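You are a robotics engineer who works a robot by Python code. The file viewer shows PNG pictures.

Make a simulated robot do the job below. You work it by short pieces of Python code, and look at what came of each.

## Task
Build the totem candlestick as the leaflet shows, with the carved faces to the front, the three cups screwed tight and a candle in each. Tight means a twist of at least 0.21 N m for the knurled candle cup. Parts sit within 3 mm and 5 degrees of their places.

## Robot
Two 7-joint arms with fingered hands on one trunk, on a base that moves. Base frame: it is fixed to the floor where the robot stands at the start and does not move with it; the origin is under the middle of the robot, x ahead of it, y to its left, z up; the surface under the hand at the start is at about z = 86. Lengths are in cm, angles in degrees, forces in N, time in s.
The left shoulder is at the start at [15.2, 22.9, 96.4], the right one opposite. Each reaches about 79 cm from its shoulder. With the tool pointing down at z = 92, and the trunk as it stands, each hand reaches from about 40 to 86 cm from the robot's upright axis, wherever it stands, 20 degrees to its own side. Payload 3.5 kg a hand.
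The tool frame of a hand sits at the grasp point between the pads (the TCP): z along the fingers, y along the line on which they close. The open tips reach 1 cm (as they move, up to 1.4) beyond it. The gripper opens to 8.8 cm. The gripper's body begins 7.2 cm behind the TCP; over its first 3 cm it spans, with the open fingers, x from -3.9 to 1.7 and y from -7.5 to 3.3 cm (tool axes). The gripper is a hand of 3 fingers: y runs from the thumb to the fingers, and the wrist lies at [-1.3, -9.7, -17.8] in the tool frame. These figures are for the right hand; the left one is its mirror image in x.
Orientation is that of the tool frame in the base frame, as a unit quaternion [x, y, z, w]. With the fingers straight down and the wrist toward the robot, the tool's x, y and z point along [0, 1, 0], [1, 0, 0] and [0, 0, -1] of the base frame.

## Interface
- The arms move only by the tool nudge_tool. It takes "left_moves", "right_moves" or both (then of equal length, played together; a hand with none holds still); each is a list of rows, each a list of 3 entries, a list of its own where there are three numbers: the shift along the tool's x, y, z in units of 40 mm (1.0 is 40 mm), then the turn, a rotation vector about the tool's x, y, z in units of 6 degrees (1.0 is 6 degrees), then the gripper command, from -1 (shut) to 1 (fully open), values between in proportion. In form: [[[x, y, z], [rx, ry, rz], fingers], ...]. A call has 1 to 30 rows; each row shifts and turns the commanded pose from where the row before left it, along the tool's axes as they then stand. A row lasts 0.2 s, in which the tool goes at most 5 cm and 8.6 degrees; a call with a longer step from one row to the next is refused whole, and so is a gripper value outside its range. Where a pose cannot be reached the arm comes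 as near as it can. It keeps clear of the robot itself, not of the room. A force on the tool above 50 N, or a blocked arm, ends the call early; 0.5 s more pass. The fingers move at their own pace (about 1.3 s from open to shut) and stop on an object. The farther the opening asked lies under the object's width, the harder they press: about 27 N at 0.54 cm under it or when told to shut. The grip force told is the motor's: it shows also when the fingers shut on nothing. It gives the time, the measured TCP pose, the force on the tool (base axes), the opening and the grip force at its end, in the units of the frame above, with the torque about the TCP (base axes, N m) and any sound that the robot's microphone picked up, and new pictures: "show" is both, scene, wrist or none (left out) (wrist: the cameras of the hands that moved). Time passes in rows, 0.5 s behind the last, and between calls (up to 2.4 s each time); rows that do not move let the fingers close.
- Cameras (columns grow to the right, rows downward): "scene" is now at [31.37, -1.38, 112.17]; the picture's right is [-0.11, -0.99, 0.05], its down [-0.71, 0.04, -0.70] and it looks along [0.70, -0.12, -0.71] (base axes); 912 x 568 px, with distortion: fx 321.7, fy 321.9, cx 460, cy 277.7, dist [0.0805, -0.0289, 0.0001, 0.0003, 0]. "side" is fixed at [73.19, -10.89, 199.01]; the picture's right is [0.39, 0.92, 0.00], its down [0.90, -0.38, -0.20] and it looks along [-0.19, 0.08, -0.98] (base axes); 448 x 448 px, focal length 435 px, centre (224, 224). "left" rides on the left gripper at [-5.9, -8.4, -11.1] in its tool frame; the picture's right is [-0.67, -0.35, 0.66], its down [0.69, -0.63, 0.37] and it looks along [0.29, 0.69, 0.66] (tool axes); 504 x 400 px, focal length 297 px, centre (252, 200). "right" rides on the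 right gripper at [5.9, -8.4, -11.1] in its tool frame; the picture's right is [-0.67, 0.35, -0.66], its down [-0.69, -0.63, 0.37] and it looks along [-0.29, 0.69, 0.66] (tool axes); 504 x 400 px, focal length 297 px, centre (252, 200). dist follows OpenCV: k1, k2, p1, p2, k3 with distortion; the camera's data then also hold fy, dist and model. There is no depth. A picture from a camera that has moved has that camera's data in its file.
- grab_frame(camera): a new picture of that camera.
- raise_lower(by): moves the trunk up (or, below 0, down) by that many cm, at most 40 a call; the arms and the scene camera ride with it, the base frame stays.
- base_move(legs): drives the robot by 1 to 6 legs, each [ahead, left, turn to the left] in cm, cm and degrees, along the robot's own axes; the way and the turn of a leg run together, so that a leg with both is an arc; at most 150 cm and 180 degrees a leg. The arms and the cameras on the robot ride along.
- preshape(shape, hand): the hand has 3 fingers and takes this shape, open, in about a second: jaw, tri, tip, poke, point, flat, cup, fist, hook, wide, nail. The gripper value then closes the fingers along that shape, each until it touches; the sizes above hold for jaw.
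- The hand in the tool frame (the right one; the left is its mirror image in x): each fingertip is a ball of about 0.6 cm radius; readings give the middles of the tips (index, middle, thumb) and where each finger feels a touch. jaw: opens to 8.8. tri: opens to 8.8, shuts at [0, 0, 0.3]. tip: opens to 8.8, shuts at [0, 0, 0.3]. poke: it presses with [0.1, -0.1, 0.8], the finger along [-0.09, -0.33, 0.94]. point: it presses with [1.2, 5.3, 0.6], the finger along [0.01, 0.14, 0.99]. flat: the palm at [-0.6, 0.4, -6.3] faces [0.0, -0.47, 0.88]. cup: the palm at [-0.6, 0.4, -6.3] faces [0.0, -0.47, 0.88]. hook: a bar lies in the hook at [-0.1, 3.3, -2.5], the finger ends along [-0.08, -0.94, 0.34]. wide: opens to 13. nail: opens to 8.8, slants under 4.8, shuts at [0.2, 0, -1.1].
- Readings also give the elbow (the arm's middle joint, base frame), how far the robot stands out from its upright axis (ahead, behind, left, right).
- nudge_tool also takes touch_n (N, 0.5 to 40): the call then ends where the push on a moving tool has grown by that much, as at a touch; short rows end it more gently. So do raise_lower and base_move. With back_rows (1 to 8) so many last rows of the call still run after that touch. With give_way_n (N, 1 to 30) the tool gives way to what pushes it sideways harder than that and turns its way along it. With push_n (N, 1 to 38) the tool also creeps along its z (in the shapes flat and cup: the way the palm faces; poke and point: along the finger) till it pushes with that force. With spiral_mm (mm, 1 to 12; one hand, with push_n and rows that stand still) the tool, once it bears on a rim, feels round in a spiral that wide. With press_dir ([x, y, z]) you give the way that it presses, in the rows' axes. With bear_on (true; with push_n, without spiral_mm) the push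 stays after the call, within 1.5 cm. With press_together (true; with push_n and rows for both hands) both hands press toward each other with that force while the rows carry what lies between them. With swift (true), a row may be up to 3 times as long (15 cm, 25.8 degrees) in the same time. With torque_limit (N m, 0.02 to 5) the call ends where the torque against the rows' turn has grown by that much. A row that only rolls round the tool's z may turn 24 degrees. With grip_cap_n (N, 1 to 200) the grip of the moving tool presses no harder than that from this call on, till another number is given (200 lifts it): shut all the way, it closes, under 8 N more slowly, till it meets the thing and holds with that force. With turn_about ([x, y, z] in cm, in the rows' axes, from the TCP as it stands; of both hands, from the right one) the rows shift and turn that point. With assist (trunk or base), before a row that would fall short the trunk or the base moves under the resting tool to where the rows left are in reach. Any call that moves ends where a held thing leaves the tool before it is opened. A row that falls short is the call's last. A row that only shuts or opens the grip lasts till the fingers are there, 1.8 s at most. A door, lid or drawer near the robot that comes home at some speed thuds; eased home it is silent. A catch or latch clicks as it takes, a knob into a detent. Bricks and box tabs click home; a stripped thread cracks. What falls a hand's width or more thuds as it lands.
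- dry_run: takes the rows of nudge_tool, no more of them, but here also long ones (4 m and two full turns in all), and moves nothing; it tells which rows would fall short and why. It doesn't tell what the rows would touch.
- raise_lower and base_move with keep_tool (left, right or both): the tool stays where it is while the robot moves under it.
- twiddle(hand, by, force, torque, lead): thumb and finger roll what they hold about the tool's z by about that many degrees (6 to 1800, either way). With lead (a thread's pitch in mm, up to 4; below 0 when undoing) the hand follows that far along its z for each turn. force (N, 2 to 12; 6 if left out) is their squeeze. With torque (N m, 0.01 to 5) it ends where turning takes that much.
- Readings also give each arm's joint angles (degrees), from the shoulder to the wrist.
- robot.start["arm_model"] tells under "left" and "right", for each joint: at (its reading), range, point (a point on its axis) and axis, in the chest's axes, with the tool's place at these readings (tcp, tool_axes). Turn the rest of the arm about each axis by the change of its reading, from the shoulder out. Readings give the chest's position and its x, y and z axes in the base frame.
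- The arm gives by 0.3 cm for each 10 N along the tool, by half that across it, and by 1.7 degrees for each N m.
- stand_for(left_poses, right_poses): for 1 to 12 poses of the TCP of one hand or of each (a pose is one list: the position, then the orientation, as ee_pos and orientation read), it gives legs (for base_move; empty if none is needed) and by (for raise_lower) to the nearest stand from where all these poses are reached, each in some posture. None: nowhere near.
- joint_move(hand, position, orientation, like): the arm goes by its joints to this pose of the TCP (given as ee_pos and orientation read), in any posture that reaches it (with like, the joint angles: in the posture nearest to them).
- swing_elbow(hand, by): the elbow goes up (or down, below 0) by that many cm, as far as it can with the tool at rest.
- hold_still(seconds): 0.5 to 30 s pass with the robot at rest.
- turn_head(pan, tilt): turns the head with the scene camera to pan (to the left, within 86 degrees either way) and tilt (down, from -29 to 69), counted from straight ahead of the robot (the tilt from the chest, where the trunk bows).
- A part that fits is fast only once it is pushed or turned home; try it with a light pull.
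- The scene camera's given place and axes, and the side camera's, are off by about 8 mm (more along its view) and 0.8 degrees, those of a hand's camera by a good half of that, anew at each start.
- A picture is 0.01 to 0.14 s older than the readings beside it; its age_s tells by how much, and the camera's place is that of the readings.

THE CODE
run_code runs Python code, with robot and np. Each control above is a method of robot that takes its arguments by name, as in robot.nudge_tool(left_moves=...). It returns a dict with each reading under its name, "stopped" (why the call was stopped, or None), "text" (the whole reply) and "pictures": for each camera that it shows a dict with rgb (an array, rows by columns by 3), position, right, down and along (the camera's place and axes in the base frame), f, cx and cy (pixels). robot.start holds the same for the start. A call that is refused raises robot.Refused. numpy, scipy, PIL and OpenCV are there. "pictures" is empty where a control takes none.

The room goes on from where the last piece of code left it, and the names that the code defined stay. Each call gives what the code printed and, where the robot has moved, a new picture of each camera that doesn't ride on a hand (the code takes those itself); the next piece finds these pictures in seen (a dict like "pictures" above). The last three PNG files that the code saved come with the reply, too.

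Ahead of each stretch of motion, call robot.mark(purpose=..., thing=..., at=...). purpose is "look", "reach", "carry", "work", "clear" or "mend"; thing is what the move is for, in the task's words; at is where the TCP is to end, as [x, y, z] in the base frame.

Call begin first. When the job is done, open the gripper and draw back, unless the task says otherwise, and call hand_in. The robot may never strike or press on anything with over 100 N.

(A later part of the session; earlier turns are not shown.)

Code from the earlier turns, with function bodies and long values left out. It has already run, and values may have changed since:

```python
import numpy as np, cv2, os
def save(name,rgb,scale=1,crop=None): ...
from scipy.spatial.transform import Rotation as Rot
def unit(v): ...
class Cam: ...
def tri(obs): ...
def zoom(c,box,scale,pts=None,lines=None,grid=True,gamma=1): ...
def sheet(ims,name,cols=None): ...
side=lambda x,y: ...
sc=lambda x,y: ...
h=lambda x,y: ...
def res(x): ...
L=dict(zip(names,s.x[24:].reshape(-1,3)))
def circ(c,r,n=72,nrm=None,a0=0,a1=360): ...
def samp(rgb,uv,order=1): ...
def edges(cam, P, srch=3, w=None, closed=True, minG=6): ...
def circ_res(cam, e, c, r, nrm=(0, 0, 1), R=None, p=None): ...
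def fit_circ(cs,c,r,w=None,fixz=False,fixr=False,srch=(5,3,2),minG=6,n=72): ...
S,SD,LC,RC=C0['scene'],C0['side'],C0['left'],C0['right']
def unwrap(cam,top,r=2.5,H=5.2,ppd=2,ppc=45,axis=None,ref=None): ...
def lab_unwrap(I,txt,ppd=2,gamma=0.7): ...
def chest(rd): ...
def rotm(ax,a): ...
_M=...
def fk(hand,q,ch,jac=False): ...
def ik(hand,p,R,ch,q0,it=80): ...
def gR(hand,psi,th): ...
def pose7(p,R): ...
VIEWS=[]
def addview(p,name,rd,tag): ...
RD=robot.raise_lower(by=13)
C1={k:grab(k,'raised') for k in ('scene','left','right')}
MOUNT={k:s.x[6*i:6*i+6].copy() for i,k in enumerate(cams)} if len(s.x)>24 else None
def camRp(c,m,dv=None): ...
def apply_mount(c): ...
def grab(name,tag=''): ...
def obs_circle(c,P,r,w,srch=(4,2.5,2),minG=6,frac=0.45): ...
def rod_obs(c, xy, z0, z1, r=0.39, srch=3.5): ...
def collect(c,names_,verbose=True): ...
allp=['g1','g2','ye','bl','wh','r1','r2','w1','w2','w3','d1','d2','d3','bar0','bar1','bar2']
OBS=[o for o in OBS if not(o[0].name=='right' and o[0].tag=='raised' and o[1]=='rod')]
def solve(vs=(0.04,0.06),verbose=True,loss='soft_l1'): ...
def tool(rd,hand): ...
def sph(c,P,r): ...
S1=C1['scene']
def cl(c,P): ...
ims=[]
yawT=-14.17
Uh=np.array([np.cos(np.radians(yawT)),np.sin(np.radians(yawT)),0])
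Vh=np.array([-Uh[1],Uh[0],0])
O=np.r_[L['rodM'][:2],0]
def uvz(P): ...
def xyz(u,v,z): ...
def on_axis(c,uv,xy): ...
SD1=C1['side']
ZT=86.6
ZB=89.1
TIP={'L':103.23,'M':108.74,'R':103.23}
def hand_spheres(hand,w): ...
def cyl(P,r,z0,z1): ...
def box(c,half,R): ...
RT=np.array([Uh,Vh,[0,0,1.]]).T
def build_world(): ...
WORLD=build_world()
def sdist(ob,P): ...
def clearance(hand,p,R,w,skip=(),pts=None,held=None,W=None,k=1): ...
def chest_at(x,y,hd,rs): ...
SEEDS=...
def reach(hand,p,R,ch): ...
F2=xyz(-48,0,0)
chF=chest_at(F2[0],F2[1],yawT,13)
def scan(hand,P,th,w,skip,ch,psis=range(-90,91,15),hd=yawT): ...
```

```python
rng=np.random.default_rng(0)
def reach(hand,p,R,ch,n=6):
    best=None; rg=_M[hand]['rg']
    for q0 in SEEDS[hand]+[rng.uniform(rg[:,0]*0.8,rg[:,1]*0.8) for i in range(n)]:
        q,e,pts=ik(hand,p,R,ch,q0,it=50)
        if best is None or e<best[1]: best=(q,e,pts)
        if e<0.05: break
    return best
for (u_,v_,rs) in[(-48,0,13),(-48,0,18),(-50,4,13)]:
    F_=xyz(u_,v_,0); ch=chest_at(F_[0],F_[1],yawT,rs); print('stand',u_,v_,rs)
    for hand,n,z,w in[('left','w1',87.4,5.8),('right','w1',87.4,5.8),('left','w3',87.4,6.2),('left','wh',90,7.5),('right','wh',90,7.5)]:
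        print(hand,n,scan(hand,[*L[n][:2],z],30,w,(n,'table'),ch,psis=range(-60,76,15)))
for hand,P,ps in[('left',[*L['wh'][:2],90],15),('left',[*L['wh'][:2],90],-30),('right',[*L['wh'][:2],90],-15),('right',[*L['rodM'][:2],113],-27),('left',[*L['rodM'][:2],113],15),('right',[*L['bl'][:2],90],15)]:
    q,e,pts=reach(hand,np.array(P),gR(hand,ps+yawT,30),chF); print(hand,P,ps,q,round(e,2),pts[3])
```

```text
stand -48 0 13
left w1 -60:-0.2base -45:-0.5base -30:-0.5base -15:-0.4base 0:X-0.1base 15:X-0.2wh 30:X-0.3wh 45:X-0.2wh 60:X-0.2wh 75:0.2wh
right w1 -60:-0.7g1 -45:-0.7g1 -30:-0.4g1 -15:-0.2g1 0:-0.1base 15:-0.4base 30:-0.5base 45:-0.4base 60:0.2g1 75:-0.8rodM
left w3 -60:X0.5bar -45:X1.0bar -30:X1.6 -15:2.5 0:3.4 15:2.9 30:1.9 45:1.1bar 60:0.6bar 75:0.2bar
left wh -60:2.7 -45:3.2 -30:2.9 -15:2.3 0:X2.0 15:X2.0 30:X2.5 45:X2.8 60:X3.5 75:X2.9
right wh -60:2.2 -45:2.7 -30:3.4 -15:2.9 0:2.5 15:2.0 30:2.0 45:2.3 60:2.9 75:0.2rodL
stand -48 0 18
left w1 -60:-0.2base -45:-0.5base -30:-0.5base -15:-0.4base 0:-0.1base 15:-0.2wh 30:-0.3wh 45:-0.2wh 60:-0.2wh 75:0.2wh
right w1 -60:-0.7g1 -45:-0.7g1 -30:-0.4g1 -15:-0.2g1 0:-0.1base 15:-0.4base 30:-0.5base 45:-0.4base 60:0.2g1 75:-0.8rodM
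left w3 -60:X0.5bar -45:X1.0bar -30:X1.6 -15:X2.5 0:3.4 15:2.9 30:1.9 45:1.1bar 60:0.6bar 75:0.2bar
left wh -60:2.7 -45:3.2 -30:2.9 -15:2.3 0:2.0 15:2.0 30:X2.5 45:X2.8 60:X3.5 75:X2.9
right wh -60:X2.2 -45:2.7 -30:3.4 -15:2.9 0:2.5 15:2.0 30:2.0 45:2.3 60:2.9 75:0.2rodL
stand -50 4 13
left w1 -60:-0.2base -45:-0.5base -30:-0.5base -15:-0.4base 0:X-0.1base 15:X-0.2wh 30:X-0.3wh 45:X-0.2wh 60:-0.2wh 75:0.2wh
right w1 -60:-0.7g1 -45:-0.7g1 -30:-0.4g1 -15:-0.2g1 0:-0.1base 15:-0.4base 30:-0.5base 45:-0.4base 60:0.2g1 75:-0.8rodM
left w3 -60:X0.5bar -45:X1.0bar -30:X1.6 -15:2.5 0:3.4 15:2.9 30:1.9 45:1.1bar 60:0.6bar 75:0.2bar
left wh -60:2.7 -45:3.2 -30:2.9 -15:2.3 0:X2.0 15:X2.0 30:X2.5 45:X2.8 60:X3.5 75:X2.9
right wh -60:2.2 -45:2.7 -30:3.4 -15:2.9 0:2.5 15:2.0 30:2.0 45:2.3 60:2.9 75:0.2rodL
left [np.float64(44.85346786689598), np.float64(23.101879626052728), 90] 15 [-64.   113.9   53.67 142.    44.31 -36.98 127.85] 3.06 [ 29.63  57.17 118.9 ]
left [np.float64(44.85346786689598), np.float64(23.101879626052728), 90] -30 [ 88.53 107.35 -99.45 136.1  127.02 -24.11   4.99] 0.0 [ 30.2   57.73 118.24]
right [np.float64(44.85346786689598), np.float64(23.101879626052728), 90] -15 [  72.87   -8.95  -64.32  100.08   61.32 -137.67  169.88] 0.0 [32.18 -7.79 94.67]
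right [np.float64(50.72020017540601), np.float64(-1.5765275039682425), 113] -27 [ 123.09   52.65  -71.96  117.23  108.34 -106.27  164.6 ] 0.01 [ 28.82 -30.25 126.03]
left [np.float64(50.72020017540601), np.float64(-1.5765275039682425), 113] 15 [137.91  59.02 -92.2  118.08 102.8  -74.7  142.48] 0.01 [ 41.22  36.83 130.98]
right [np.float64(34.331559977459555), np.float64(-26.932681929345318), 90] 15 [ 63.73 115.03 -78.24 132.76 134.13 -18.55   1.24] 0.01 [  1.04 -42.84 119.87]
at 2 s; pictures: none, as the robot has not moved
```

```python
def brief(rd,hands=('left','right')):
    print('t',rd.get('clock'),'stopped:',rd.get('stopped'))
    for h_ in hands:
        print(h_,rd[h_+'_ee_pos'],rd[h_+'_orientation'],'F',rd[h_+'_wrist_force'],'T',rd[h_+'_wrist_torque'],'w',rd[h_+'_gripper_width'],'gf',rd[h_+'_gripper_force'],'tips',rd[h_+'_fingertips'],'q',rd[h_+'_joint angles'])
    for k in rd:
        if k not in KNOWN: print('  ',k,':',rd[k])
KNOWN=set(RD.keys())|{'pictures','text'}
def arc_leg(dx,dy,dth):
    # body-frame shift of a constant-twist leg that ends at (dx,dy) of the start axes
    t=np.radians(dth)
    if abs(t)<1e-6: return [dx,dy,0.]
    V=np.array([[np.sin(t),-(1-np.cos(t))],[1-np.cos(t),np.sin(t)]])/t
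    a=np.linalg.solve(V,[dx,dy]); return [float(a[0]),float(a[1]),float(dth)]
F2=xyz(-48.5,0,0); leg=arc_leg(F2[0],F2[1],yawT); print(F2,leg)
robot.mark(purpose='reach',thing='washers',at=[49.5,8.3,124.8])
RD=robot.base_move(legs=[leg]); print(RD['text'])
RD=robot.preshape(shape='tip',hand='left'); RD=robot.preshape(shape='tip',hand='right'); brief(RD)
C2={k:grab(k,'F2') for k in ('scene','left','right')}
save('a.png',C2['left'].rgb,2); save('b.png',C2['right'].rgb,2)
```

```text
[ 3.7 10.3  0. ] [2.403820295572215, 10.700746606278381, -14.17]
clock: 4.0
left_ee_pos: [49.43, 8.59, 125.05]
left_orientation: [0.787, 0.616, -0.001, 0.0]
left_wrist_force: [0.2, -0.2, 0.3]
left_wrist_torque: [0.01, -0.02, 0.02]
left_gripper_width: 8.76
left_gripper_force: 0.0
left_shape: jaw
left_fingertips: [[-0.53, 4.97, 0.24], [0.83, 5.05, 0.35], [-0.01, -5.01, 0.09]]
left_joint angles: [151.0, 63.8, -88.8, 100.5, 140.2, -107.4, 102.4]
left_elbow: [36.15, 39.48, 134.98]
right_ee_pos: [34.33, -28.84, 122.74]
right_orientation: [0.788, 0.616, 0.0, 0.0]
right_wrist_force: [0.1, 0.0, 0.2]
right_wrist_torque: [0.01, -0.03, -0.02]
right_gripper_width: 8.75
right_gripper_force: 0.0
right_shape: jaw
right_fingertips: [[0.48, 4.86, 0.26], [-0.89, 4.98, 0.27], [-0.02, -5.05, 0.01]]
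right_joint angles: [37.9, 133.9, 10.8, 109.9, 151.1, -89.5, 60.0]
right_elbow: [-1.61, -35.1, 130.42]
trunk travel left (down, up): [-18.0, 27.4]
robot x, y, heading: [3.92, 10.51, -13.9]
stands out: [51.2, 24.8, 42.4, 53.5]
chest position: [6.91, 9.59, 109.92]
chest axes: [[0.9508, -0.2365, -0.1999], [0.2415, 0.9704, 0.0005], [0.1939, -0.0488, 0.9798]]
head pan, tilt: [-7.2, 20.7]
t 5.8 stopped: None
left [49.39, 8.55, 125.08] [0.787, 0.616, -0.001, -0.001] F [-0.1, 0.1, -0.2] T [-0.03, -0.02, 0.01] w 8.81 gf 0.0 tips [[-0.01, 4.93, 0.13], [0.78, -0.27, -3.98], [-0.01, -5.01, 0.09]] q [151.0, 63.8, -88.8, 100.5, 140.2, -107.4, 102.4]
right [34.29, -28.87, 122.75] [0.788, 0.616, 0.0, 0.0] F [0.2, 0.3, 0.7] T [0.02, 0.01, -0.02] w 8.81 gf 0.1 tips [[-0.02, 4.89, 0.18], [-0.69, -0.32, -3.84], [-0.02, -5.05, 0.01]] q [37.9, 133.9, 10.8, 109.9, 151.1, -89.5, 60.0]
at 6 s; pictures: scene, side, a.png, b.png
```

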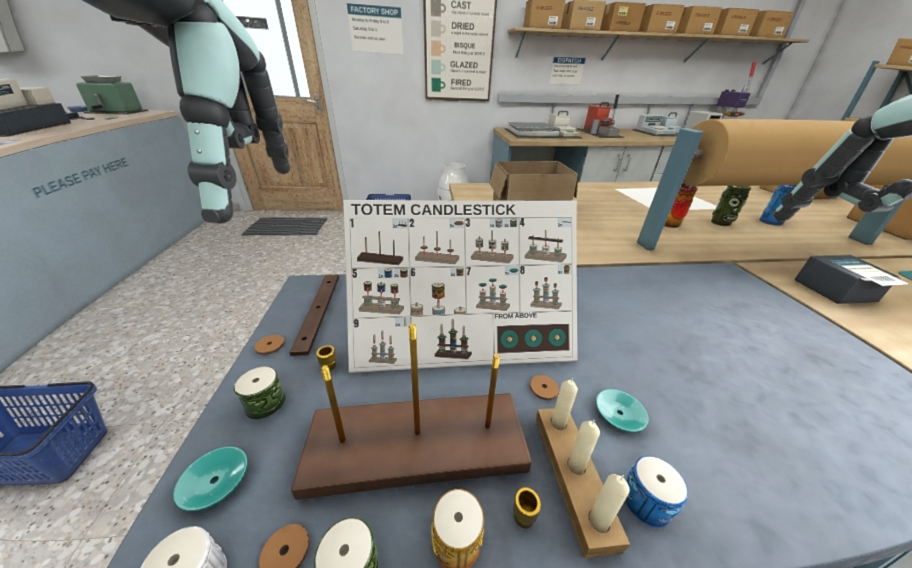

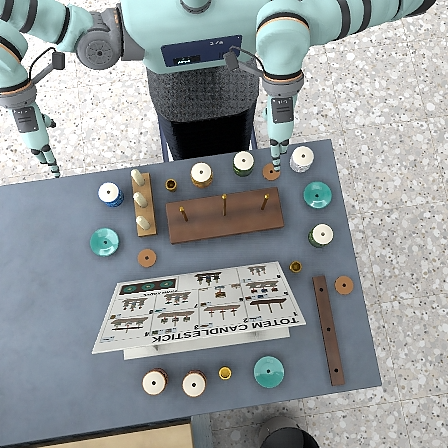

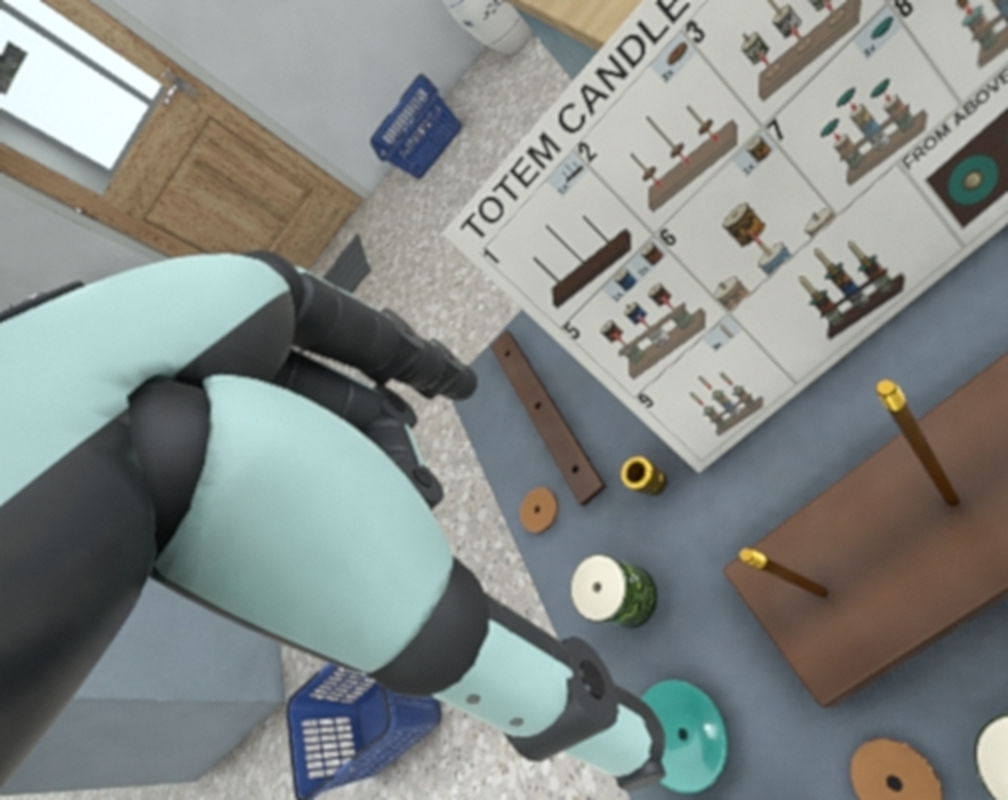

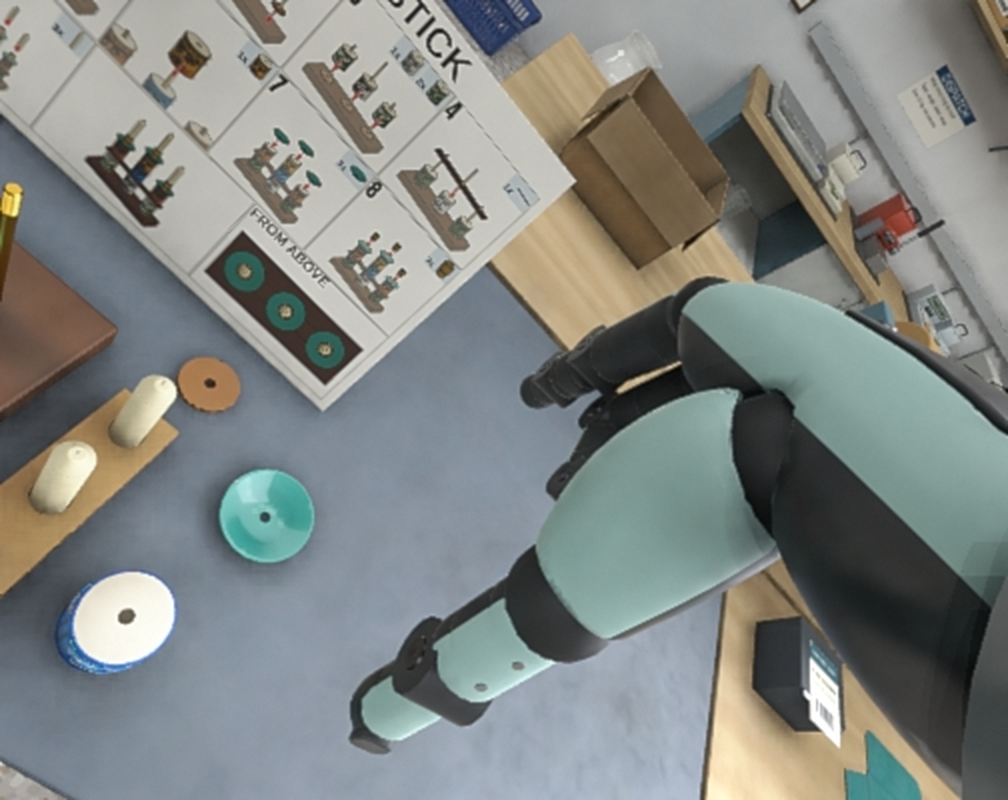

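```python
for c in VIEWS:
    if c.name in('left','right'):
        p,R=tool(c.rd,c.name); pk,Rk,_=fk(c.name,c.rd[c.name+'_joint angles'],chest(c.rd))
        print(c.name,c.tag,R.T@(c.p0-p),np.degrees(Rot.from_matrix(R.T@c.R0).as_rotvec()),'fk',pk-p)
    if c.name=='scene':
        cp,cR=chest(c.rd); print('scene',cR.T@(c.p0-cp),np.degrees(Rot.from_matrix(cR.T@c.R0).as_rotvec()))
front=[n for n in allp if n not in('r1','r2','d3')]
def collect_rods(c,ks='LMR',zr=None):
    o=[]
    for k in ks:
        z0,z1=(zr or {}).get(k,(91,TIP[k]-2.7))
        P=np.array([[*L['rod'+k][:2],z0],[*L['rod'+k][:2],z1]]); uv=c.proj(P); H,W=c.rgb.shape[:2]
        if ((P-c.p)@c.R[:,2]).min()<3 or uv.min()<3 or uv[:,0].max()>W-3 or uv[:,1].max()>H-3: continue
        z=rod_obs(c,L['rod'+k],z0,z1,r=0.37)
        if z:
            z=rod_obs(c,L['rod'+k],z0,z1,r=0.37)
            good=abs(z[1]-0.36)<0.035 and z[2]<0.025 and abs(z[3][1])<0.02
            o.append((k,round(z[1],3),round(z[2],3),np.round(z[3]*[1,57.3],2).tolist(),good))
            if good: OBS.append((c,'rod','rod'+k,z[0],0.4))
    print(c.name,c.tag,'rods',o)
for c in C2.values(): collect(c,front); collect_rods(c)
solve(vs=(0.06,0.08))
```

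```text
scene [12.17 -1.22 24.75] [-79.74  90.42 -62.52]
right start [  6.08  -8.36 -11.25] [-41.69  46.87 130.79] fk [-0.36  0.09  0.43]
left start [ -5.69  -8.72 -11.07] [ -41.58  -46.98 -130.65] fk [-0.47  0.13  0.4 ]
scene [12.18 -1.22 24.83] [-79.75  90.43 -62.52]
left raised [ -5.89  -8.48 -11.29] [ -41.77  -46.84 -130.6 ] fk [-0.38 -0.08  0.34]
right raised [  5.97  -8.59 -11.17] [-41.47  46.74 130.66] fk [-0.52 -0.02  0.19]
scene [12.12 -1.21 24.95] [-79.75  90.42 -62.52]
left F2 [ -5.92  -8.63 -11.03] [ -41.58  -46.83 -130.75] fk [-0.37  0.16  0.05]
right F2 [  5.79  -8.59 -11.14] [-41.66  46.81 130.93] fk [-0.52  0.05  0.16]
scene F2 [('g1', [-1.3, 0.6], np.float64(2.55)), ('g2', [-1.1, -0.0], np.float64(2.56)), ('ye', [-0.8, 0.4], np.float64(2.57)), ('bl', [-0.3, 0.5], np.float64(2.57)), ('wh', [-1.7, 0.7], np.float64(0.45)), ('w1', [-1.4, 0.6], np.float64(0.45)), ('w2', [-0.3, -0.0], np.float64(0.42)), ('w3', [-1.1, -0.2], np.float64(0.41)), ('d1', [-1.3, 0.3], np.float64(3.7)), ('d2', [-0.3, 0.2], np.float64(3.7)), ('bar0', [-0.7, -0.1], np.float64(0.43)), ('bar1', [-0.6, -0.2], np.float64(0.43)), ('bar2', [-0.6, -0.3], np.float64(0.49))]
scene F2 rods [('L', np.float64(0.371), np.float64(0.012), [0.12, -0.04], np.True_), ('M', np.float64(0.373), np.float64(0.01), [0.11, -0.03], np.True_), ('R', np.float64(0.365), np.float64(0.013), [0.08, -0.06], np.True_)]
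left F2 [('g2', [0.7, 0.5], np.float64(2.59)), ('w1', [1.2, 1.1], np.float64(0.4)), ('d1', [0.8, 0.9], np.float64(3.7)), ('bar1', [0.5, 0.2], np.float64(0.38)), ('bar2', [0.5, 0.1], np.float64(0.42))]
left F2 rods [('L', np.float64(0.355), np.float64(0.012), [0.02, -0.11], np.True_), ('M', np.float64(0.36), np.float64(0.007), [-0.08, -0.0], np.True_)]
right F2 [('bl', [-0.5, 0.8], np.float64(2.57)), ('w2', [-0.3, 0.6], np.float64(0.41)), ('d2', [-0.3, 0.6], np.float64(3.7))]
right F2 rods []
rms 0.4090214942239293 338 162
scene [-0.25 -0.63  0.69 -0.16  0.3  -0.67] [0.16 0.17 0.19 0.08 0.14 0.11]
side [ 0.05 -0.05 -0.69 -0.6  -0.03 -0.06] [0.35 0.37 0.32 0.19 0.17 0.16]
left [-0.05  0.17  1.04 -0.72  0.37 -0.08] [0.18 0.15 0.19 0.13 0.11 0.13]
right [-0.04  0.07 -0.52 -0.08  0.13  0.  ] [0.19 0.18 0.21 0.18 0.16 0.17]
scene raised [-0.02  0.03  0.03 -0.01 -0.02  0.01]
left raised [-0.07 -0.01 -0.05 -0.06  0.12  0.01]
right raised [ 0.   -0.02 -0.   -0.02 -0.   -0.02]
side raised [ 0.  0.  0.  0. -0. -0.]
side start [-0. -0.  0. -0.  0.  0.]
scene F2 [ 0.01 -0.04 -0.03 -0.02  0.03 -0.  ]
left F2 [ 0.03  0.01 -0.    0.01 -0.04  0.02]
right F2 [ 0.02  0.    0.01  0.   -0.03  0.01]
bar0 [78.1  13.91 87.42] [0.24 0.19 0.23]
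bar1 [87.74 11.39 87.42] [0.25 0.2  0.23]
bar2 [97.38  8.88 87.42] [0.27 0.22 0.23]
bl [ 34.37 -26.79  91.87] [0.17 0.16 0.21]
c1 [ 38.02 -11.19  90.09] [0.19 0.21 0.33]
c2 [70.29  9.86 90.09] [0.38 0.23 0.33]
d1 [55.15 23.53 87.8 ] [0.2  0.17 0.22]
d2 [ 45.09 -32.93  87.8 ] [0.18 0.17 0.22]
d3 [91.19 -6.6  87.8 ] [0.26 0.21 0.22]
g1 [40.04  8.5  91.87] [0.16 0.15 0.21]
g2 [65.54 19.18 91.87] [0.21 0.18 0.21]
lfBL [67.08  6.69 86.98] [0.24 0.18 0.25]
lfBR [ 56.36 -33.59  86.98] [0.22 0.21 0.25]
lfTR [ 70.92 -37.63 112.71] [0.26 0.22 0.23]
r1 [ 82.28 -32.73  91.87] [0.24 0.22 0.21]
r2 [ 86.32 -24.19  91.87] [0.25 0.21 0.21]
rodL [53.23  8.26 89.5 ] [0.18 0.16 1.  ]
rodM [50.8 -1.4 89.5] [0.17 0.15 1.  ]
rodR [ 48.36 -11.06  89.5 ] [0.17 0.15 1.  ]
w1 [44.3  15.01 87.  ] [0.17 0.16 0.22]
w2 [ 53.18 -24.31  87.  ] [0.19 0.17 0.22]
w3 [79.35 19.88 87.  ] [0.24 0.2  0.22]
wh [44.9  23.3  91.87] [0.18 0.17 0.21]
ye [38.65 -2.85 91.87] [0.16 0.15 0.21]
at 6 s; pictures: none, as the robot has not moved
```

```python
for k in('left','right'):
    for CC in(C1,C2):
        a,b=CC['scene'],CC[k]; print(k,a.R0.T@(b.p0-a.p0),np.degrees(Rot.from_matrix(a.R0.T@b.R0).as_rotvec()))
r=robot.grab_frame(camera='left'); print(r.keys()); print({k:v for k,v in r['pictures']['left'].items() if k!='rgb'}, C2['left'].p0, np.abs(r['pictures']['left']['rgb'].astype(int)-C2['left'].rgb).mean())
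np.set_printoptions(precision=3)
for k in('left','right'):
    o=[]
    for c in VIEWS:
        if c.name==k: p,R=tool(c.rd,k); o.append(np.r_[R.T@(c.p0-p),np.degrees(Rot.from_matrix(R.T@c.R0).as_rotvec())])
    print(k,np.mean(o,0))
np.set_printoptions(precision=2)
```

```text
left [ -6.59 -12.01  10.87] [-20.48 -16.96  43.3 ]
left [ -6.41 -11.85  10.7 ] [-20.42 -16.94  43.3 ]
right [22.05 -8.27 10.58] [-14.52   5.23 -50.3 ]
right [22.24 -8.23 10.48] [-14.36   5.39 -50.15]
dict_keys(['stopped', 'text', 'taken', 'pictures'])
{'position': array([ 39.62,   4.87, 136.14]), 'right': array([-0.5 , -0.57, -0.65]), 'down': array([-0.45,  0.82, -0.36]), 'along': array([ 0.74,  0.11, -0.66]), 'f': 297.3, 'cx': 252.0, 'cy': 200.0, 'age_s': 0.077} [ 39.62   4.87 136.14] 1.6102463624338625
left [  -5.832   -8.61   -11.128  -41.643  -46.883 -130.666]
right [  5.943  -8.512 -11.185 -41.607  46.807 130.792]
at 6 s; pictures: none, as the robot has not moved
```

```python
SHAPE={'left':'tip','right':'tip'}
def hand_spheres(hand,w):
    a=w/2+0.6; S_=[]
    def chain(P,n=3):
        for p,q in zip(P[:-1],P[1:]):
            for t in np.linspace(0,1,n,endpoint=False): S_.append(np.array(p)*(1-t)+np.array(q)*t)
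        S_.append(np.array(P[-1],float))
    cl_=1-w/8.8
    chain([(0,-a-0.05,0.1,0.65),(0,-a+0.1-1.2*cl_,-1.2,0.85),(0.1,-(0.45*a+2.0),-3.6,0.95),(0.3,-3.0,-6.8,1.6)])
    xi=0.5 if SHAPE[hand] in('jaw','tri') else 0.0
    chain([(xi,a,0.2,0.6),(xi+0.15,a-0.1+1.3*cl_,-1.3,0.7),(0.7*xi+0.45,0.45*a+2.0,-3.8,0.85),(1.0,2.2,-6.8,1.0)])
    if xi: chain([(-0.9,a,0.3,0.6),(-1.0,a-0.1+1.3*cl_,-1.3,0.7),(-1.2,0.45*a+2.0,-3.8,0.85),(-1.4,2.2,-6.8,1.0)])
    else: chain([(-0.7,-0.3,-3.9,0.6),(-0.9,0.9,-3.0,0.7),(-1.2,2.9,-3.6,0.85),(-1.4,2.2,-6.8,1.0)])
    nf=len(S_)
    S_+=[(-0.6,0.4,-8.6,2.3),(-0.9,-2.0,-9.6,2.7),(-1.1,-4.4,-10.6,2.8),(-1.3,-6.2,-13.2,3.6),(-1.3,-9.7,-17.8,4.3),(6.2,-9.1,-11.8,1.6),(3.5,-7.7,-12.2,1.0)]
    A=np.array(S_,float)
    if hand=='left': A[:,0]*=-1
    return A,nf
C2['side']=grab('side','F2')
def hand_lines(c,hd,rd=None):
    rd=rd or c.rd; p,R=tool(rd,hd); A,_=hand_spheres(hd,rd[hd+'_gripper_width']); o=[]
    for a in A:
        P=p+R@a[:3]
        if (P-c.p)@c.R[:,2]>a[3]+4: u=sph(c,P,a[3]); o.append(np.r_[u,u[:1]])
    return o
c=C2['scene']; d=C2['side']
sheet([zoom(c,(100,0,330,240),2.6,lines=hand_lines(c,'left'),gamma=0.7),zoom(c,(740,60,912,260),3,lines=hand_lines(c,'right'),gamma=0.7),zoom(d,(210,20,330,190),3.6,lines=hand_lines(d,'left')),zoom(d,(0,20,120,190),3.6,lines=hand_lines(d,'right'))],'a.png',2)
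```

```text
at 6 s; pictures: a.png
```

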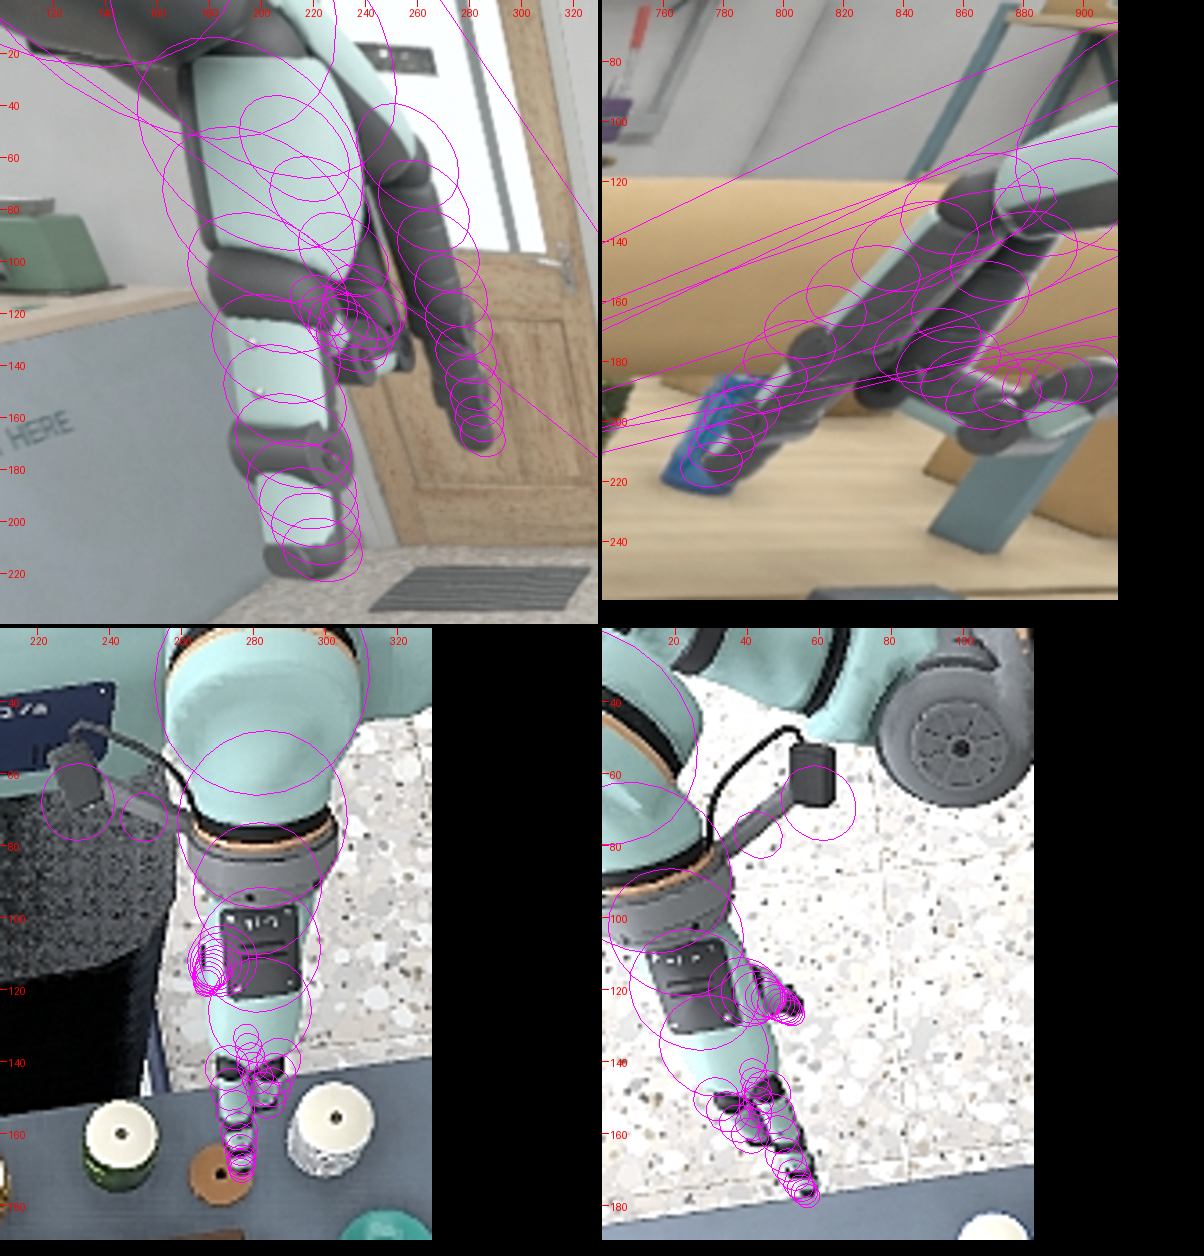

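```python
def sR(hand,s): return rotm([0,0,1],np.radians(s[3]+yawT))@rotm([0,1,0],np.radians(s[5]))@gR(hand,0,s[4])
def to_state(hand,p,R,w,near=0):
    y=R[:,1]; ph=-np.arcsin(y[2]); ps=np.arctan2(y[1],y[0]); x=(rotm([0,0,1],ps)@rotm([0,1,0],ph)).T@R[:,0]
    th=np.arctan2(x[2]*(1 if hand=='right' else -1),x[1]); ps=(np.degrees(ps)-yawT-near+180)%360-180+near
    return np.r_[p,ps,np.degrees(th),np.degrees(ph),w]
CAMOFF={}
def fit_camoff():
    for k in('left','right'):
        o=[]
        for c in VIEWS:
            if c.name==k: p,R=tool(c.rd,k); o.append(np.r_[R.T@(c.p0-p),Rot.from_matrix(R.T@c.R0).as_rotvec()])
        m=np.mean(o,0); CAMOFF[k]=(m[:3],Rot.from_rotvec(m[3:]).as_matrix())
fit_camoff()
def tool_from_cam(c,refined=True):
    t,Q=CAMOFF[c.name]; R0,p0=c.R0,c.p0
    if refined and hasattr(c,'dv'):
        m=MOUNT[c.name]; R0=c.R@Rot.from_rotvec(np.radians(m[3:])).as_matrix().T; p0=c.p-R0@m[:3]
    R=R0@Q.T; return p0-R@t,R
CMD={}
def sync(hand,c=None,w=None):
    p,R=tool(RD,hand); near=CMD[hand][3] if hand in CMD else 0
    w=(CMD[hand][6] if hand in CMD else 8.8) if w is None else w
    s_=to_state(hand,p,R,w,near)
    if c is not None: s_=(s_+2*to_state(hand,*tool_from_cam(c),w,near))/3
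    CMD[hand]=s_; return s_
for k in('left','right'): print(sync(k,C2[k]))
HELD={'left':None,'right':None}
def W_(P=None,ps=None,th=None,ph=None,w=None,v=None,b=None): return dict(P=P,ps=ps,th=th,ph=ph,w=w,v=v,b=b)
def plan(hand,wps,vmax=4.0,acc=0.4,v0=0.2,v1=0.15,start=None):
    pts=[(CMD[hand] if start is None else start).copy()]; vs=[]; bs=[]
    for k in wps:
        s_=pts[-1].copy()
        if k['P'] is not None: s_[:3]=k['P']
        for i,a in((3,'ps'),(4,'th'),(5,'ph'),(6,'w')):
            if k[a] is not None: s_[i]=k[a]
        pts.append(s_); vs.append(k['v'] or vmax); bs.append(4.0 if k['b'] is None else k['b'])
    n=len(pts)-1; ln=[max(np.linalg.norm(pts[i+1][:3]-pts[i][:3]),np.linalg.norm(pts[i+1][3:6]-pts[i][3:6])/2.5,1e-6) for i in range(n)]
    a=[0]+[min(bs[i-1]/ln[i],0.5 if i<n-1 else 0.7) for i in range(1,n)]; e=[1-min(bs[i]/ln[i],0.5 if i>0 else 0.7) for i in range(n-1)]+[1]
    X=[];V=[]
    for i in range(n):
        for t in np.linspace(a[i],e[i],40): X.append(pts[i]+(pts[i+1]-pts[i])*t); V.append(vs[i])
        if i<n-1:
            A=X[-1]; B=pts[i+1]; Cc=pts[i+1]+(pts[i+2]-pts[i+1])*a[i+1]
            for t in np.linspace(0,1,24)[1:-1]: X.append((1-t)**2*A+2*t*(1-t)*B+t*t*Cc); V.append(vs[i]*(1-t)+vs[i+1]*t)
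    X=np.array(X); V=np.array(V); dp=np.linalg.norm(np.diff(X[:,:3],axis=0),axis=1); da=np.linalg.norm(np.diff(X[:,3:6],axis=0),axis=1); dw=np.abs(np.diff(X[:,6]))
    ds=np.maximum(np.maximum(dp/4.5,da/8.0),dw/4)+1e-9      # rows at full pace
    lim=np.minimum(1,np.where(dp>1e-9,(V[1:]*ds)/np.maximum(dp,1e-9),1)); v=np.r_[v0,lim]; v[-1]=min(v1,v[-1]); v[0]=min(v[0],v[1])
    for i in range(1,len(v)): v[i]=min(v[i],np.sqrt(v[i-1]**2+2*acc*ds[i-1]))
    for i in range(len(v)-2,-1,-1): v[i]=min(v[i],np.sqrt(v[i+1]**2+2*acc*ds[i]))
    T=np.r_[0,np.cumsum(ds/((v[1:]+v[:-1])/2))]
    return X,T
def resample(pl,N):
    X,T=pl; t=np.linspace(0,T[-1],N+1); return np.stack([np.interp(t,T,X[:,j]) for j in range(7)],1)
def to_rows(hand,Sx):
    rows=[]
    for a,b in zip(Sx[:-1],Sx[1:]):
        Ra,Rb=sR(hand,a),sR(hand,b)
        rows.append([[float(v) for v in Ra.T@(b[:3]-a[:3])/4],[float(v) for v in np.degrees(Rot.from_matrix(Ra.T@Rb).as_rotvec())/6],float(np.clip(b[6]/4.4-1,-1,1))])
    return rows
def check(hand,Sx,skip=(),verbose=True):
    q=np.array(RD[hand+'_joint angles']); ch=chest(RD); out=[]; emax=0
    for i,s_ in enumerate(Sx):
        R=sR(hand,s_); q,e,pts=ik(hand,s_[:3],R,ch,q,it=30); emax=max(emax,e)
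        w=s_[6] if HELD[hand] is None else RD[hand+'_gripper_width']
        out.append(clearance(hand,s_[:3],R,max(w,0.5),skip,pts if e<1 else None,HELD[hand])+(i,))
    seen_={}
    for o in sorted(out): seen_.setdefault(o[1],o)
    if verbose: print(hand,'rows',len(Sx)-1,'clear',list(seen_.values())[:4],'ik',round(emax,2),'q',np.round(q))
    return min(out)[0]
LOG=[]
def go(left=None,right=None,dry=False,skip=(),minc=0.2,N=None,tail=0,quiet=False,**kw):
    global RD
    pl={k:v for k,v in(('left',left),('right',right)) if v is not None}
    pl={k:(plan(k,v) if isinstance(v,list) else v) for k,v in pl.items()}
    N=N or max(1,int(np.ceil(max(p[1][-1] for p in pl.values())-1e-6)))
    Sx={k:resample(p,N) for k,p in pl.items()}
    if tail: Sx={k:np.r_[v,np.tile(v[-1],(tail,1))] for k,v in Sx.items()}; N+=tail
    ok=all([check(k,v,skip,not quiet)>=minc for k,v in Sx.items()])
    rows={k+'_moves':to_rows(k,v) for k,v in Sx.items()}
    if dry:
        if N>30: rows={k+'_moves':to_rows(k,resample(p,30)) for k,p in pl.items()}
        print(robot.dry_run(**rows)['text']); return Sx
    if not ok: raise RuntimeError('clearance too small')
    nc=int(np.ceil(N/30)); cut=np.linspace(0,N,nc+1).round().astype(int)
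    for a,b in zip(cut[:-1],cut[1:]):
        RD=robot.nudge_tool(**{k:v[a:b] for k,v in rows.items()},**kw); LOG.append(RD['text'])
        for k in Sx: CMD[k]=Sx[k][b].copy()
        if RD['stopped']:
            print('STOPPED:',RD['stopped'])
            for k in Sx: sync(k,w=Sx[k][b][6])
            break
    for k in Sx:
        m=to_state(k,*tool(RD,k),RD[k+'_gripper_width'],CMD[k][3])
        if not quiet: print(k,'t',RD['clock'],'uvz',uvz(m[:3]),'ang',m[3:6],'w',m[6],'gf',RD[k+'_gripper_force'],'dev',(m-CMD[k])[:6],'F',RD[k+'_wrist_force'],'T',RD[k+'_wrist_torque'],'q',RD[k+'_joint angles'])
    for k in RD:
        if k not in KNOWN: print('  ',k,':',RD[k])
    return RD
O=np.r_[L['rodM'][:2],0]; WORLD=build_world()
def tcp_for(hand,M,ps,th,ph=0,off=(0,0,0.7)): return np.asarray(M,float)-sR(hand,[0,0,0,ps,th,ph])@np.asarray(off,float)
pl_=tcp_for('left',[*L['w3'][:2],92],12,30); pr_=tcp_for('right',[*L['w2'][:2],92],25,30)
LW=[W_(xyz(6,24,112),ps=8,th=22),W_(pl_+[-1.5,0,5],ps=12,th=30,ph=0,w=6.0),W_(pl_)]
RW=[W_(xyz(3,-26,108),ps=20,th=25),W_(pr_+[0,0,6],ps=25,th=30,ph=0,w=6.0),W_(pr_)]
Sx=go(LW,RW,dry=True)
for hd,n,ps in(('left','w3',12),('right','w2',25)): print(clearance(hd,tcp_for(hd,[*L[n][:2],ZT+0.6],ps,30),sR(hd,[0,0,0,ps,30,0]),6,(n,'table'),k=3))
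Sx=go(LW+[W_(pl_-[0,0,5])],RW+[W_(pr_-[0,0,5])],dry=True)
```

```text
[ 49.38   8.51 125.01   0.31   0.05   0.18   8.8 ]
[ 34.22 -28.96 122.73   0.12   0.03  -0.03   8.8 ]
left rows 14 clear [(4.9, 'w3', 10, 14), (6.9, 'g2', 0, 12), (14.5, 'rodL', 0, 6), (17.6, 'rodM', 10, 1)] ik 0.01 q [ 91.  65. -86.  68. 112. -37.  51.]
right rows 14 clear [(3.6, 'k1', 0, 11), (3.6, 'rack', 0, 14), (24.3, 'k2', 10, 1), (24.5, 'k3', 50, 0)] ik 2.01 q [-64. 144.  59.  88. 162. -32.  -6.]
right hand would fall short: row 12, 13 (row 12: joint 1, 5 at its end (1 is at the shoulder); short by 1.7 cm and 1.0 degrees; another posture of the arm reaches the last pose; with assist the robot looks for a place from which the rows are in reach)
left fingertips at the last pose, as now bent (base frame): [[84.3, 20.1, 92.7], [79.2, 23.0, 95.8], [74.4, 20.5, 92.7]]
right fingertips at the last pose, as now bent (base frame): [[57.9, -23.5, 92.6], [53.3, -27.1, 95.8], [48.2, -25.4, 92.7]]
[(3.5, 'bar', 0), (6.5, 'g2', 3), (9.6, 'c2', 0)]
[(1.2, 'foot', 11), (1.3, 'leaf', 11), (1.8, 'rack', 0)]
left rows 15 clear [(0.2, 'table', 10, 15), (1.6, 'w3', 10, 14), (6.9, 'g2', 0, 12), (14.5, 'rodL', 0, 6)] ik 0.01 q [ 86.  62. -86.  66. 110. -31.  48.]
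right rows 15 clear [(0.2, 'table', 10, 15), (2.4, 'rack', 0, 13), (3.8, 'k1', 0, 10), (24.2, 'k2', 10, 1)] ik 3.98 q [-64. 145.  52.  90. 162. -23. -10.]
right hand would fall short: row 12, 13, 14 (row 12: joint 1, 5 at its end (1 is at the shoulder); short by 3.3 cm and 1.0 degrees; another posture of the arm reaches the last pose; with assist the robot looks for a place from which the rows are in reach)
left fingertips at the last pose, as now bent (base frame): [[84.3, 20.1, 87.7], [79.2, 23.0, 90.8], [74.4, 20.5, 87.7]]
right fingertips at the last pose, as now bent (base frame): [[57.9, -23.5, 87.6], [53.2, -27.0, 90.8], [48.2, -25.4, 87.7]]
at 6 s; pictures: scene, side
```

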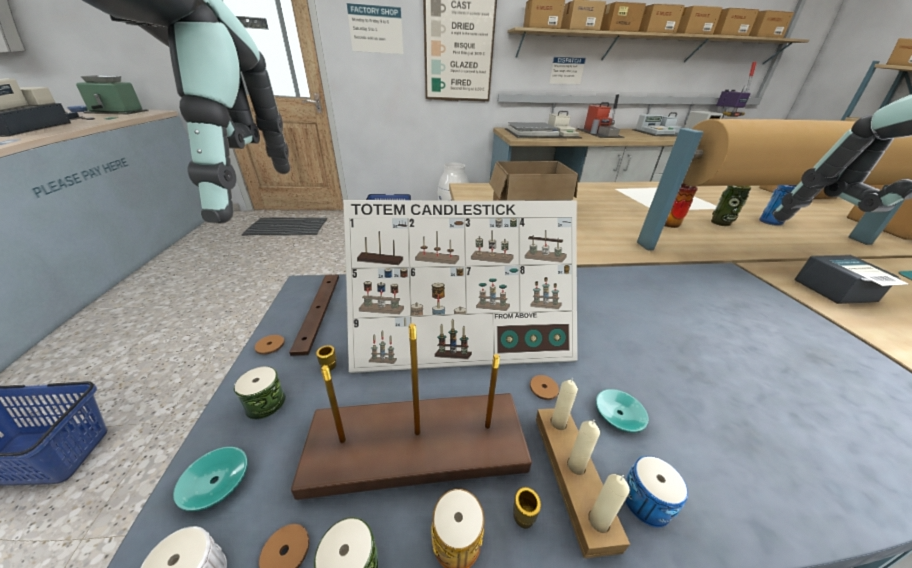

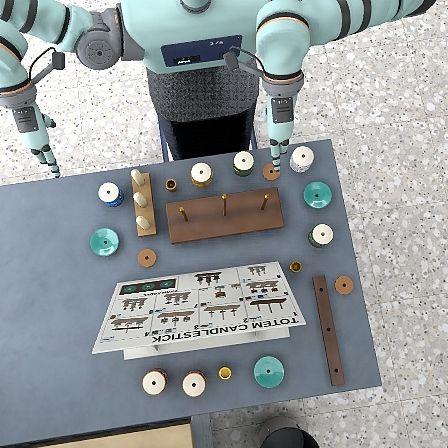

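```python
def postures(hand,p,R,ch,n=40):
    rg=_M[hand]['rg']; o=[]
    for i in range(n):
        q,e,pts=ik(hand,p,R,ch,rng.uniform(rg[:,0]*0.9,rg[:,1]*0.9),it=60)
        if e<0.05: o.append((np.min(np.r_[q-rg[:,0],rg[:,1]-q]),q,pts[3]))
    o.sort(key=lambda a:a[2][2]); return o
ch=chest(RD)
for nm,p,s_ in[('w2',pr_-[0,0,4.6],(25,30)),('Rtop',np.r_[L['rodR'][:2],105],(-35,30)),('Rlow',np.r_[L['rodR'][:2],90],(-35,30))]:
    print(nm)
    for m,q,el in postures('right',p,sR('right',[0,0,0,*s_,0]),ch,30): print('  ',round(m),np.round(q),uvz(el).round())
```

```text
w2
   4 [  60.   -3.   50.   91.   87. -160.   42.] [-17. -20.  90.]
   2 [  62.   -5.   53.   91.   85. -162.   41.] [-17. -19.  91.]
   4 [  81.  -12.   82.   92.   54. -160.   16.] [-14. -13.  98.]
   51 [ 49.  60. -29.  90. 113. -70.  28.] [-23. -46.  99.]
   46 [ 55.  67. -41.  91. 118. -60.  24.] [-22. -47. 103.]
   31 [ 74.  75. -72.  91. 133. -43.  11.] [-21. -48. 110.]
   31 [ 74.  75. -72.  91. 133. -43.  10.] [-21. -48. 110.]
   4 [ 76.  75. -74.  91. -68.  42. 168.] [-21. -48. 110.]
   7 [ 81.  76. -82.  92. -61.  38. 165.] [-21. -47. 112.]
   3 [120.   5. 144.  91.  80. 104.  59.] [-11. -15. 117.]
   29 [ 104.   74. -116.   91.  -24.   29.  143.] [-19. -45. 118.]
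   2 [ 121.    6.  145.   91.  -35. -103.  -56.] [-11. -15. 118.]
   28 [ 106.   73. -119.   91.  -20.   28.  140.] [-19. -45. 118.]
   20 [ 111.   71. -127.   91.   -9.   28.  131.] [-18. -44. 119.]
   2 [ 115.   69. -134.   91. -162.  -28.  -45.] [-18. -42. 121.]
   2 [ 115.   69. -134.   91. -162.  -28.  -45.] [-18. -42. 121.]
   3 [ 115.   69. -134.   91. -161.  -28.  -45.] [-18. -42. 121.]
   5 [ 116.   68. -135.   91. -159.  -28.  -46.] [-18. -42. 121.]
   7 [ 118.   66. -140.   91. -152.  -29.  -52.] [-17. -41. 122.]
Rtop
   2 [  76.   45.  -33.  131.  154.  162. -136.] [-13. -37. 105.]
   2 [ 115.   68.  -81.  132.   96. -100.  170.] [-18. -41. 123.]
   2 [ 115.   68.  -81.  132.   96. -100.  170.] [-18. -41. 123.]
   2 [117.  68. -83. 132.  95. -99. 170.] [-18. -41. 123.]
   12 [ 142.   66. -112.  132. -134.   77.  -55.] [-21. -38. 131.]
   12 [ 153.   61. -126.  132. -128.   65.  -46.] [-23. -35. 135.]
   6 [ 164.   53. -139.  131. -123.   52.  -37.] [-26. -31. 138.]
Rlow
   13 [  32.    1.  -16.  131.   37. -136.  114.] [-28. -22.  82.]
   8 [  29.  -15.   -9.  131.   20. -126.   91.] [-31. -15.  82.]
   13 [  35.   10.  -20.  131.   46. -139.  126.] [-26. -26.  83.]
   12 [  47.   35.  -36.  132.  143.  136. -127.] [-20. -36.  90.]
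   3 [  60.   48.  -51.  133.  161.  125. -102.] [-17. -40.  98.]
   2 [  61.   49.  -52.  133.  162.  125. -101.] [-17. -40.  98.]
   2 [  68.   53.  -60.  133.   69. -119.  170.] [-16. -41. 102.]
   2 [  68.   53.  -60.  133.   69. -119.  170.] [-16. -41. 102.]
   2 [ 130.   48. -129.  133. -162.   74.  -23.] [-14. -31. 126.]
   2 [ 130.   48. -129.  133. -162.   74.  -23.] [-14. -31. 126.]
   2 [ 130.   48. -129.  133. -162.   74.  -23.] [-14. -31. 127.]
   7 [ 140.   39. -140.  132.   54.  -64. -153.] [-16. -26. 130.]
at 6 s; pictures: none, as the robot has not moved
```

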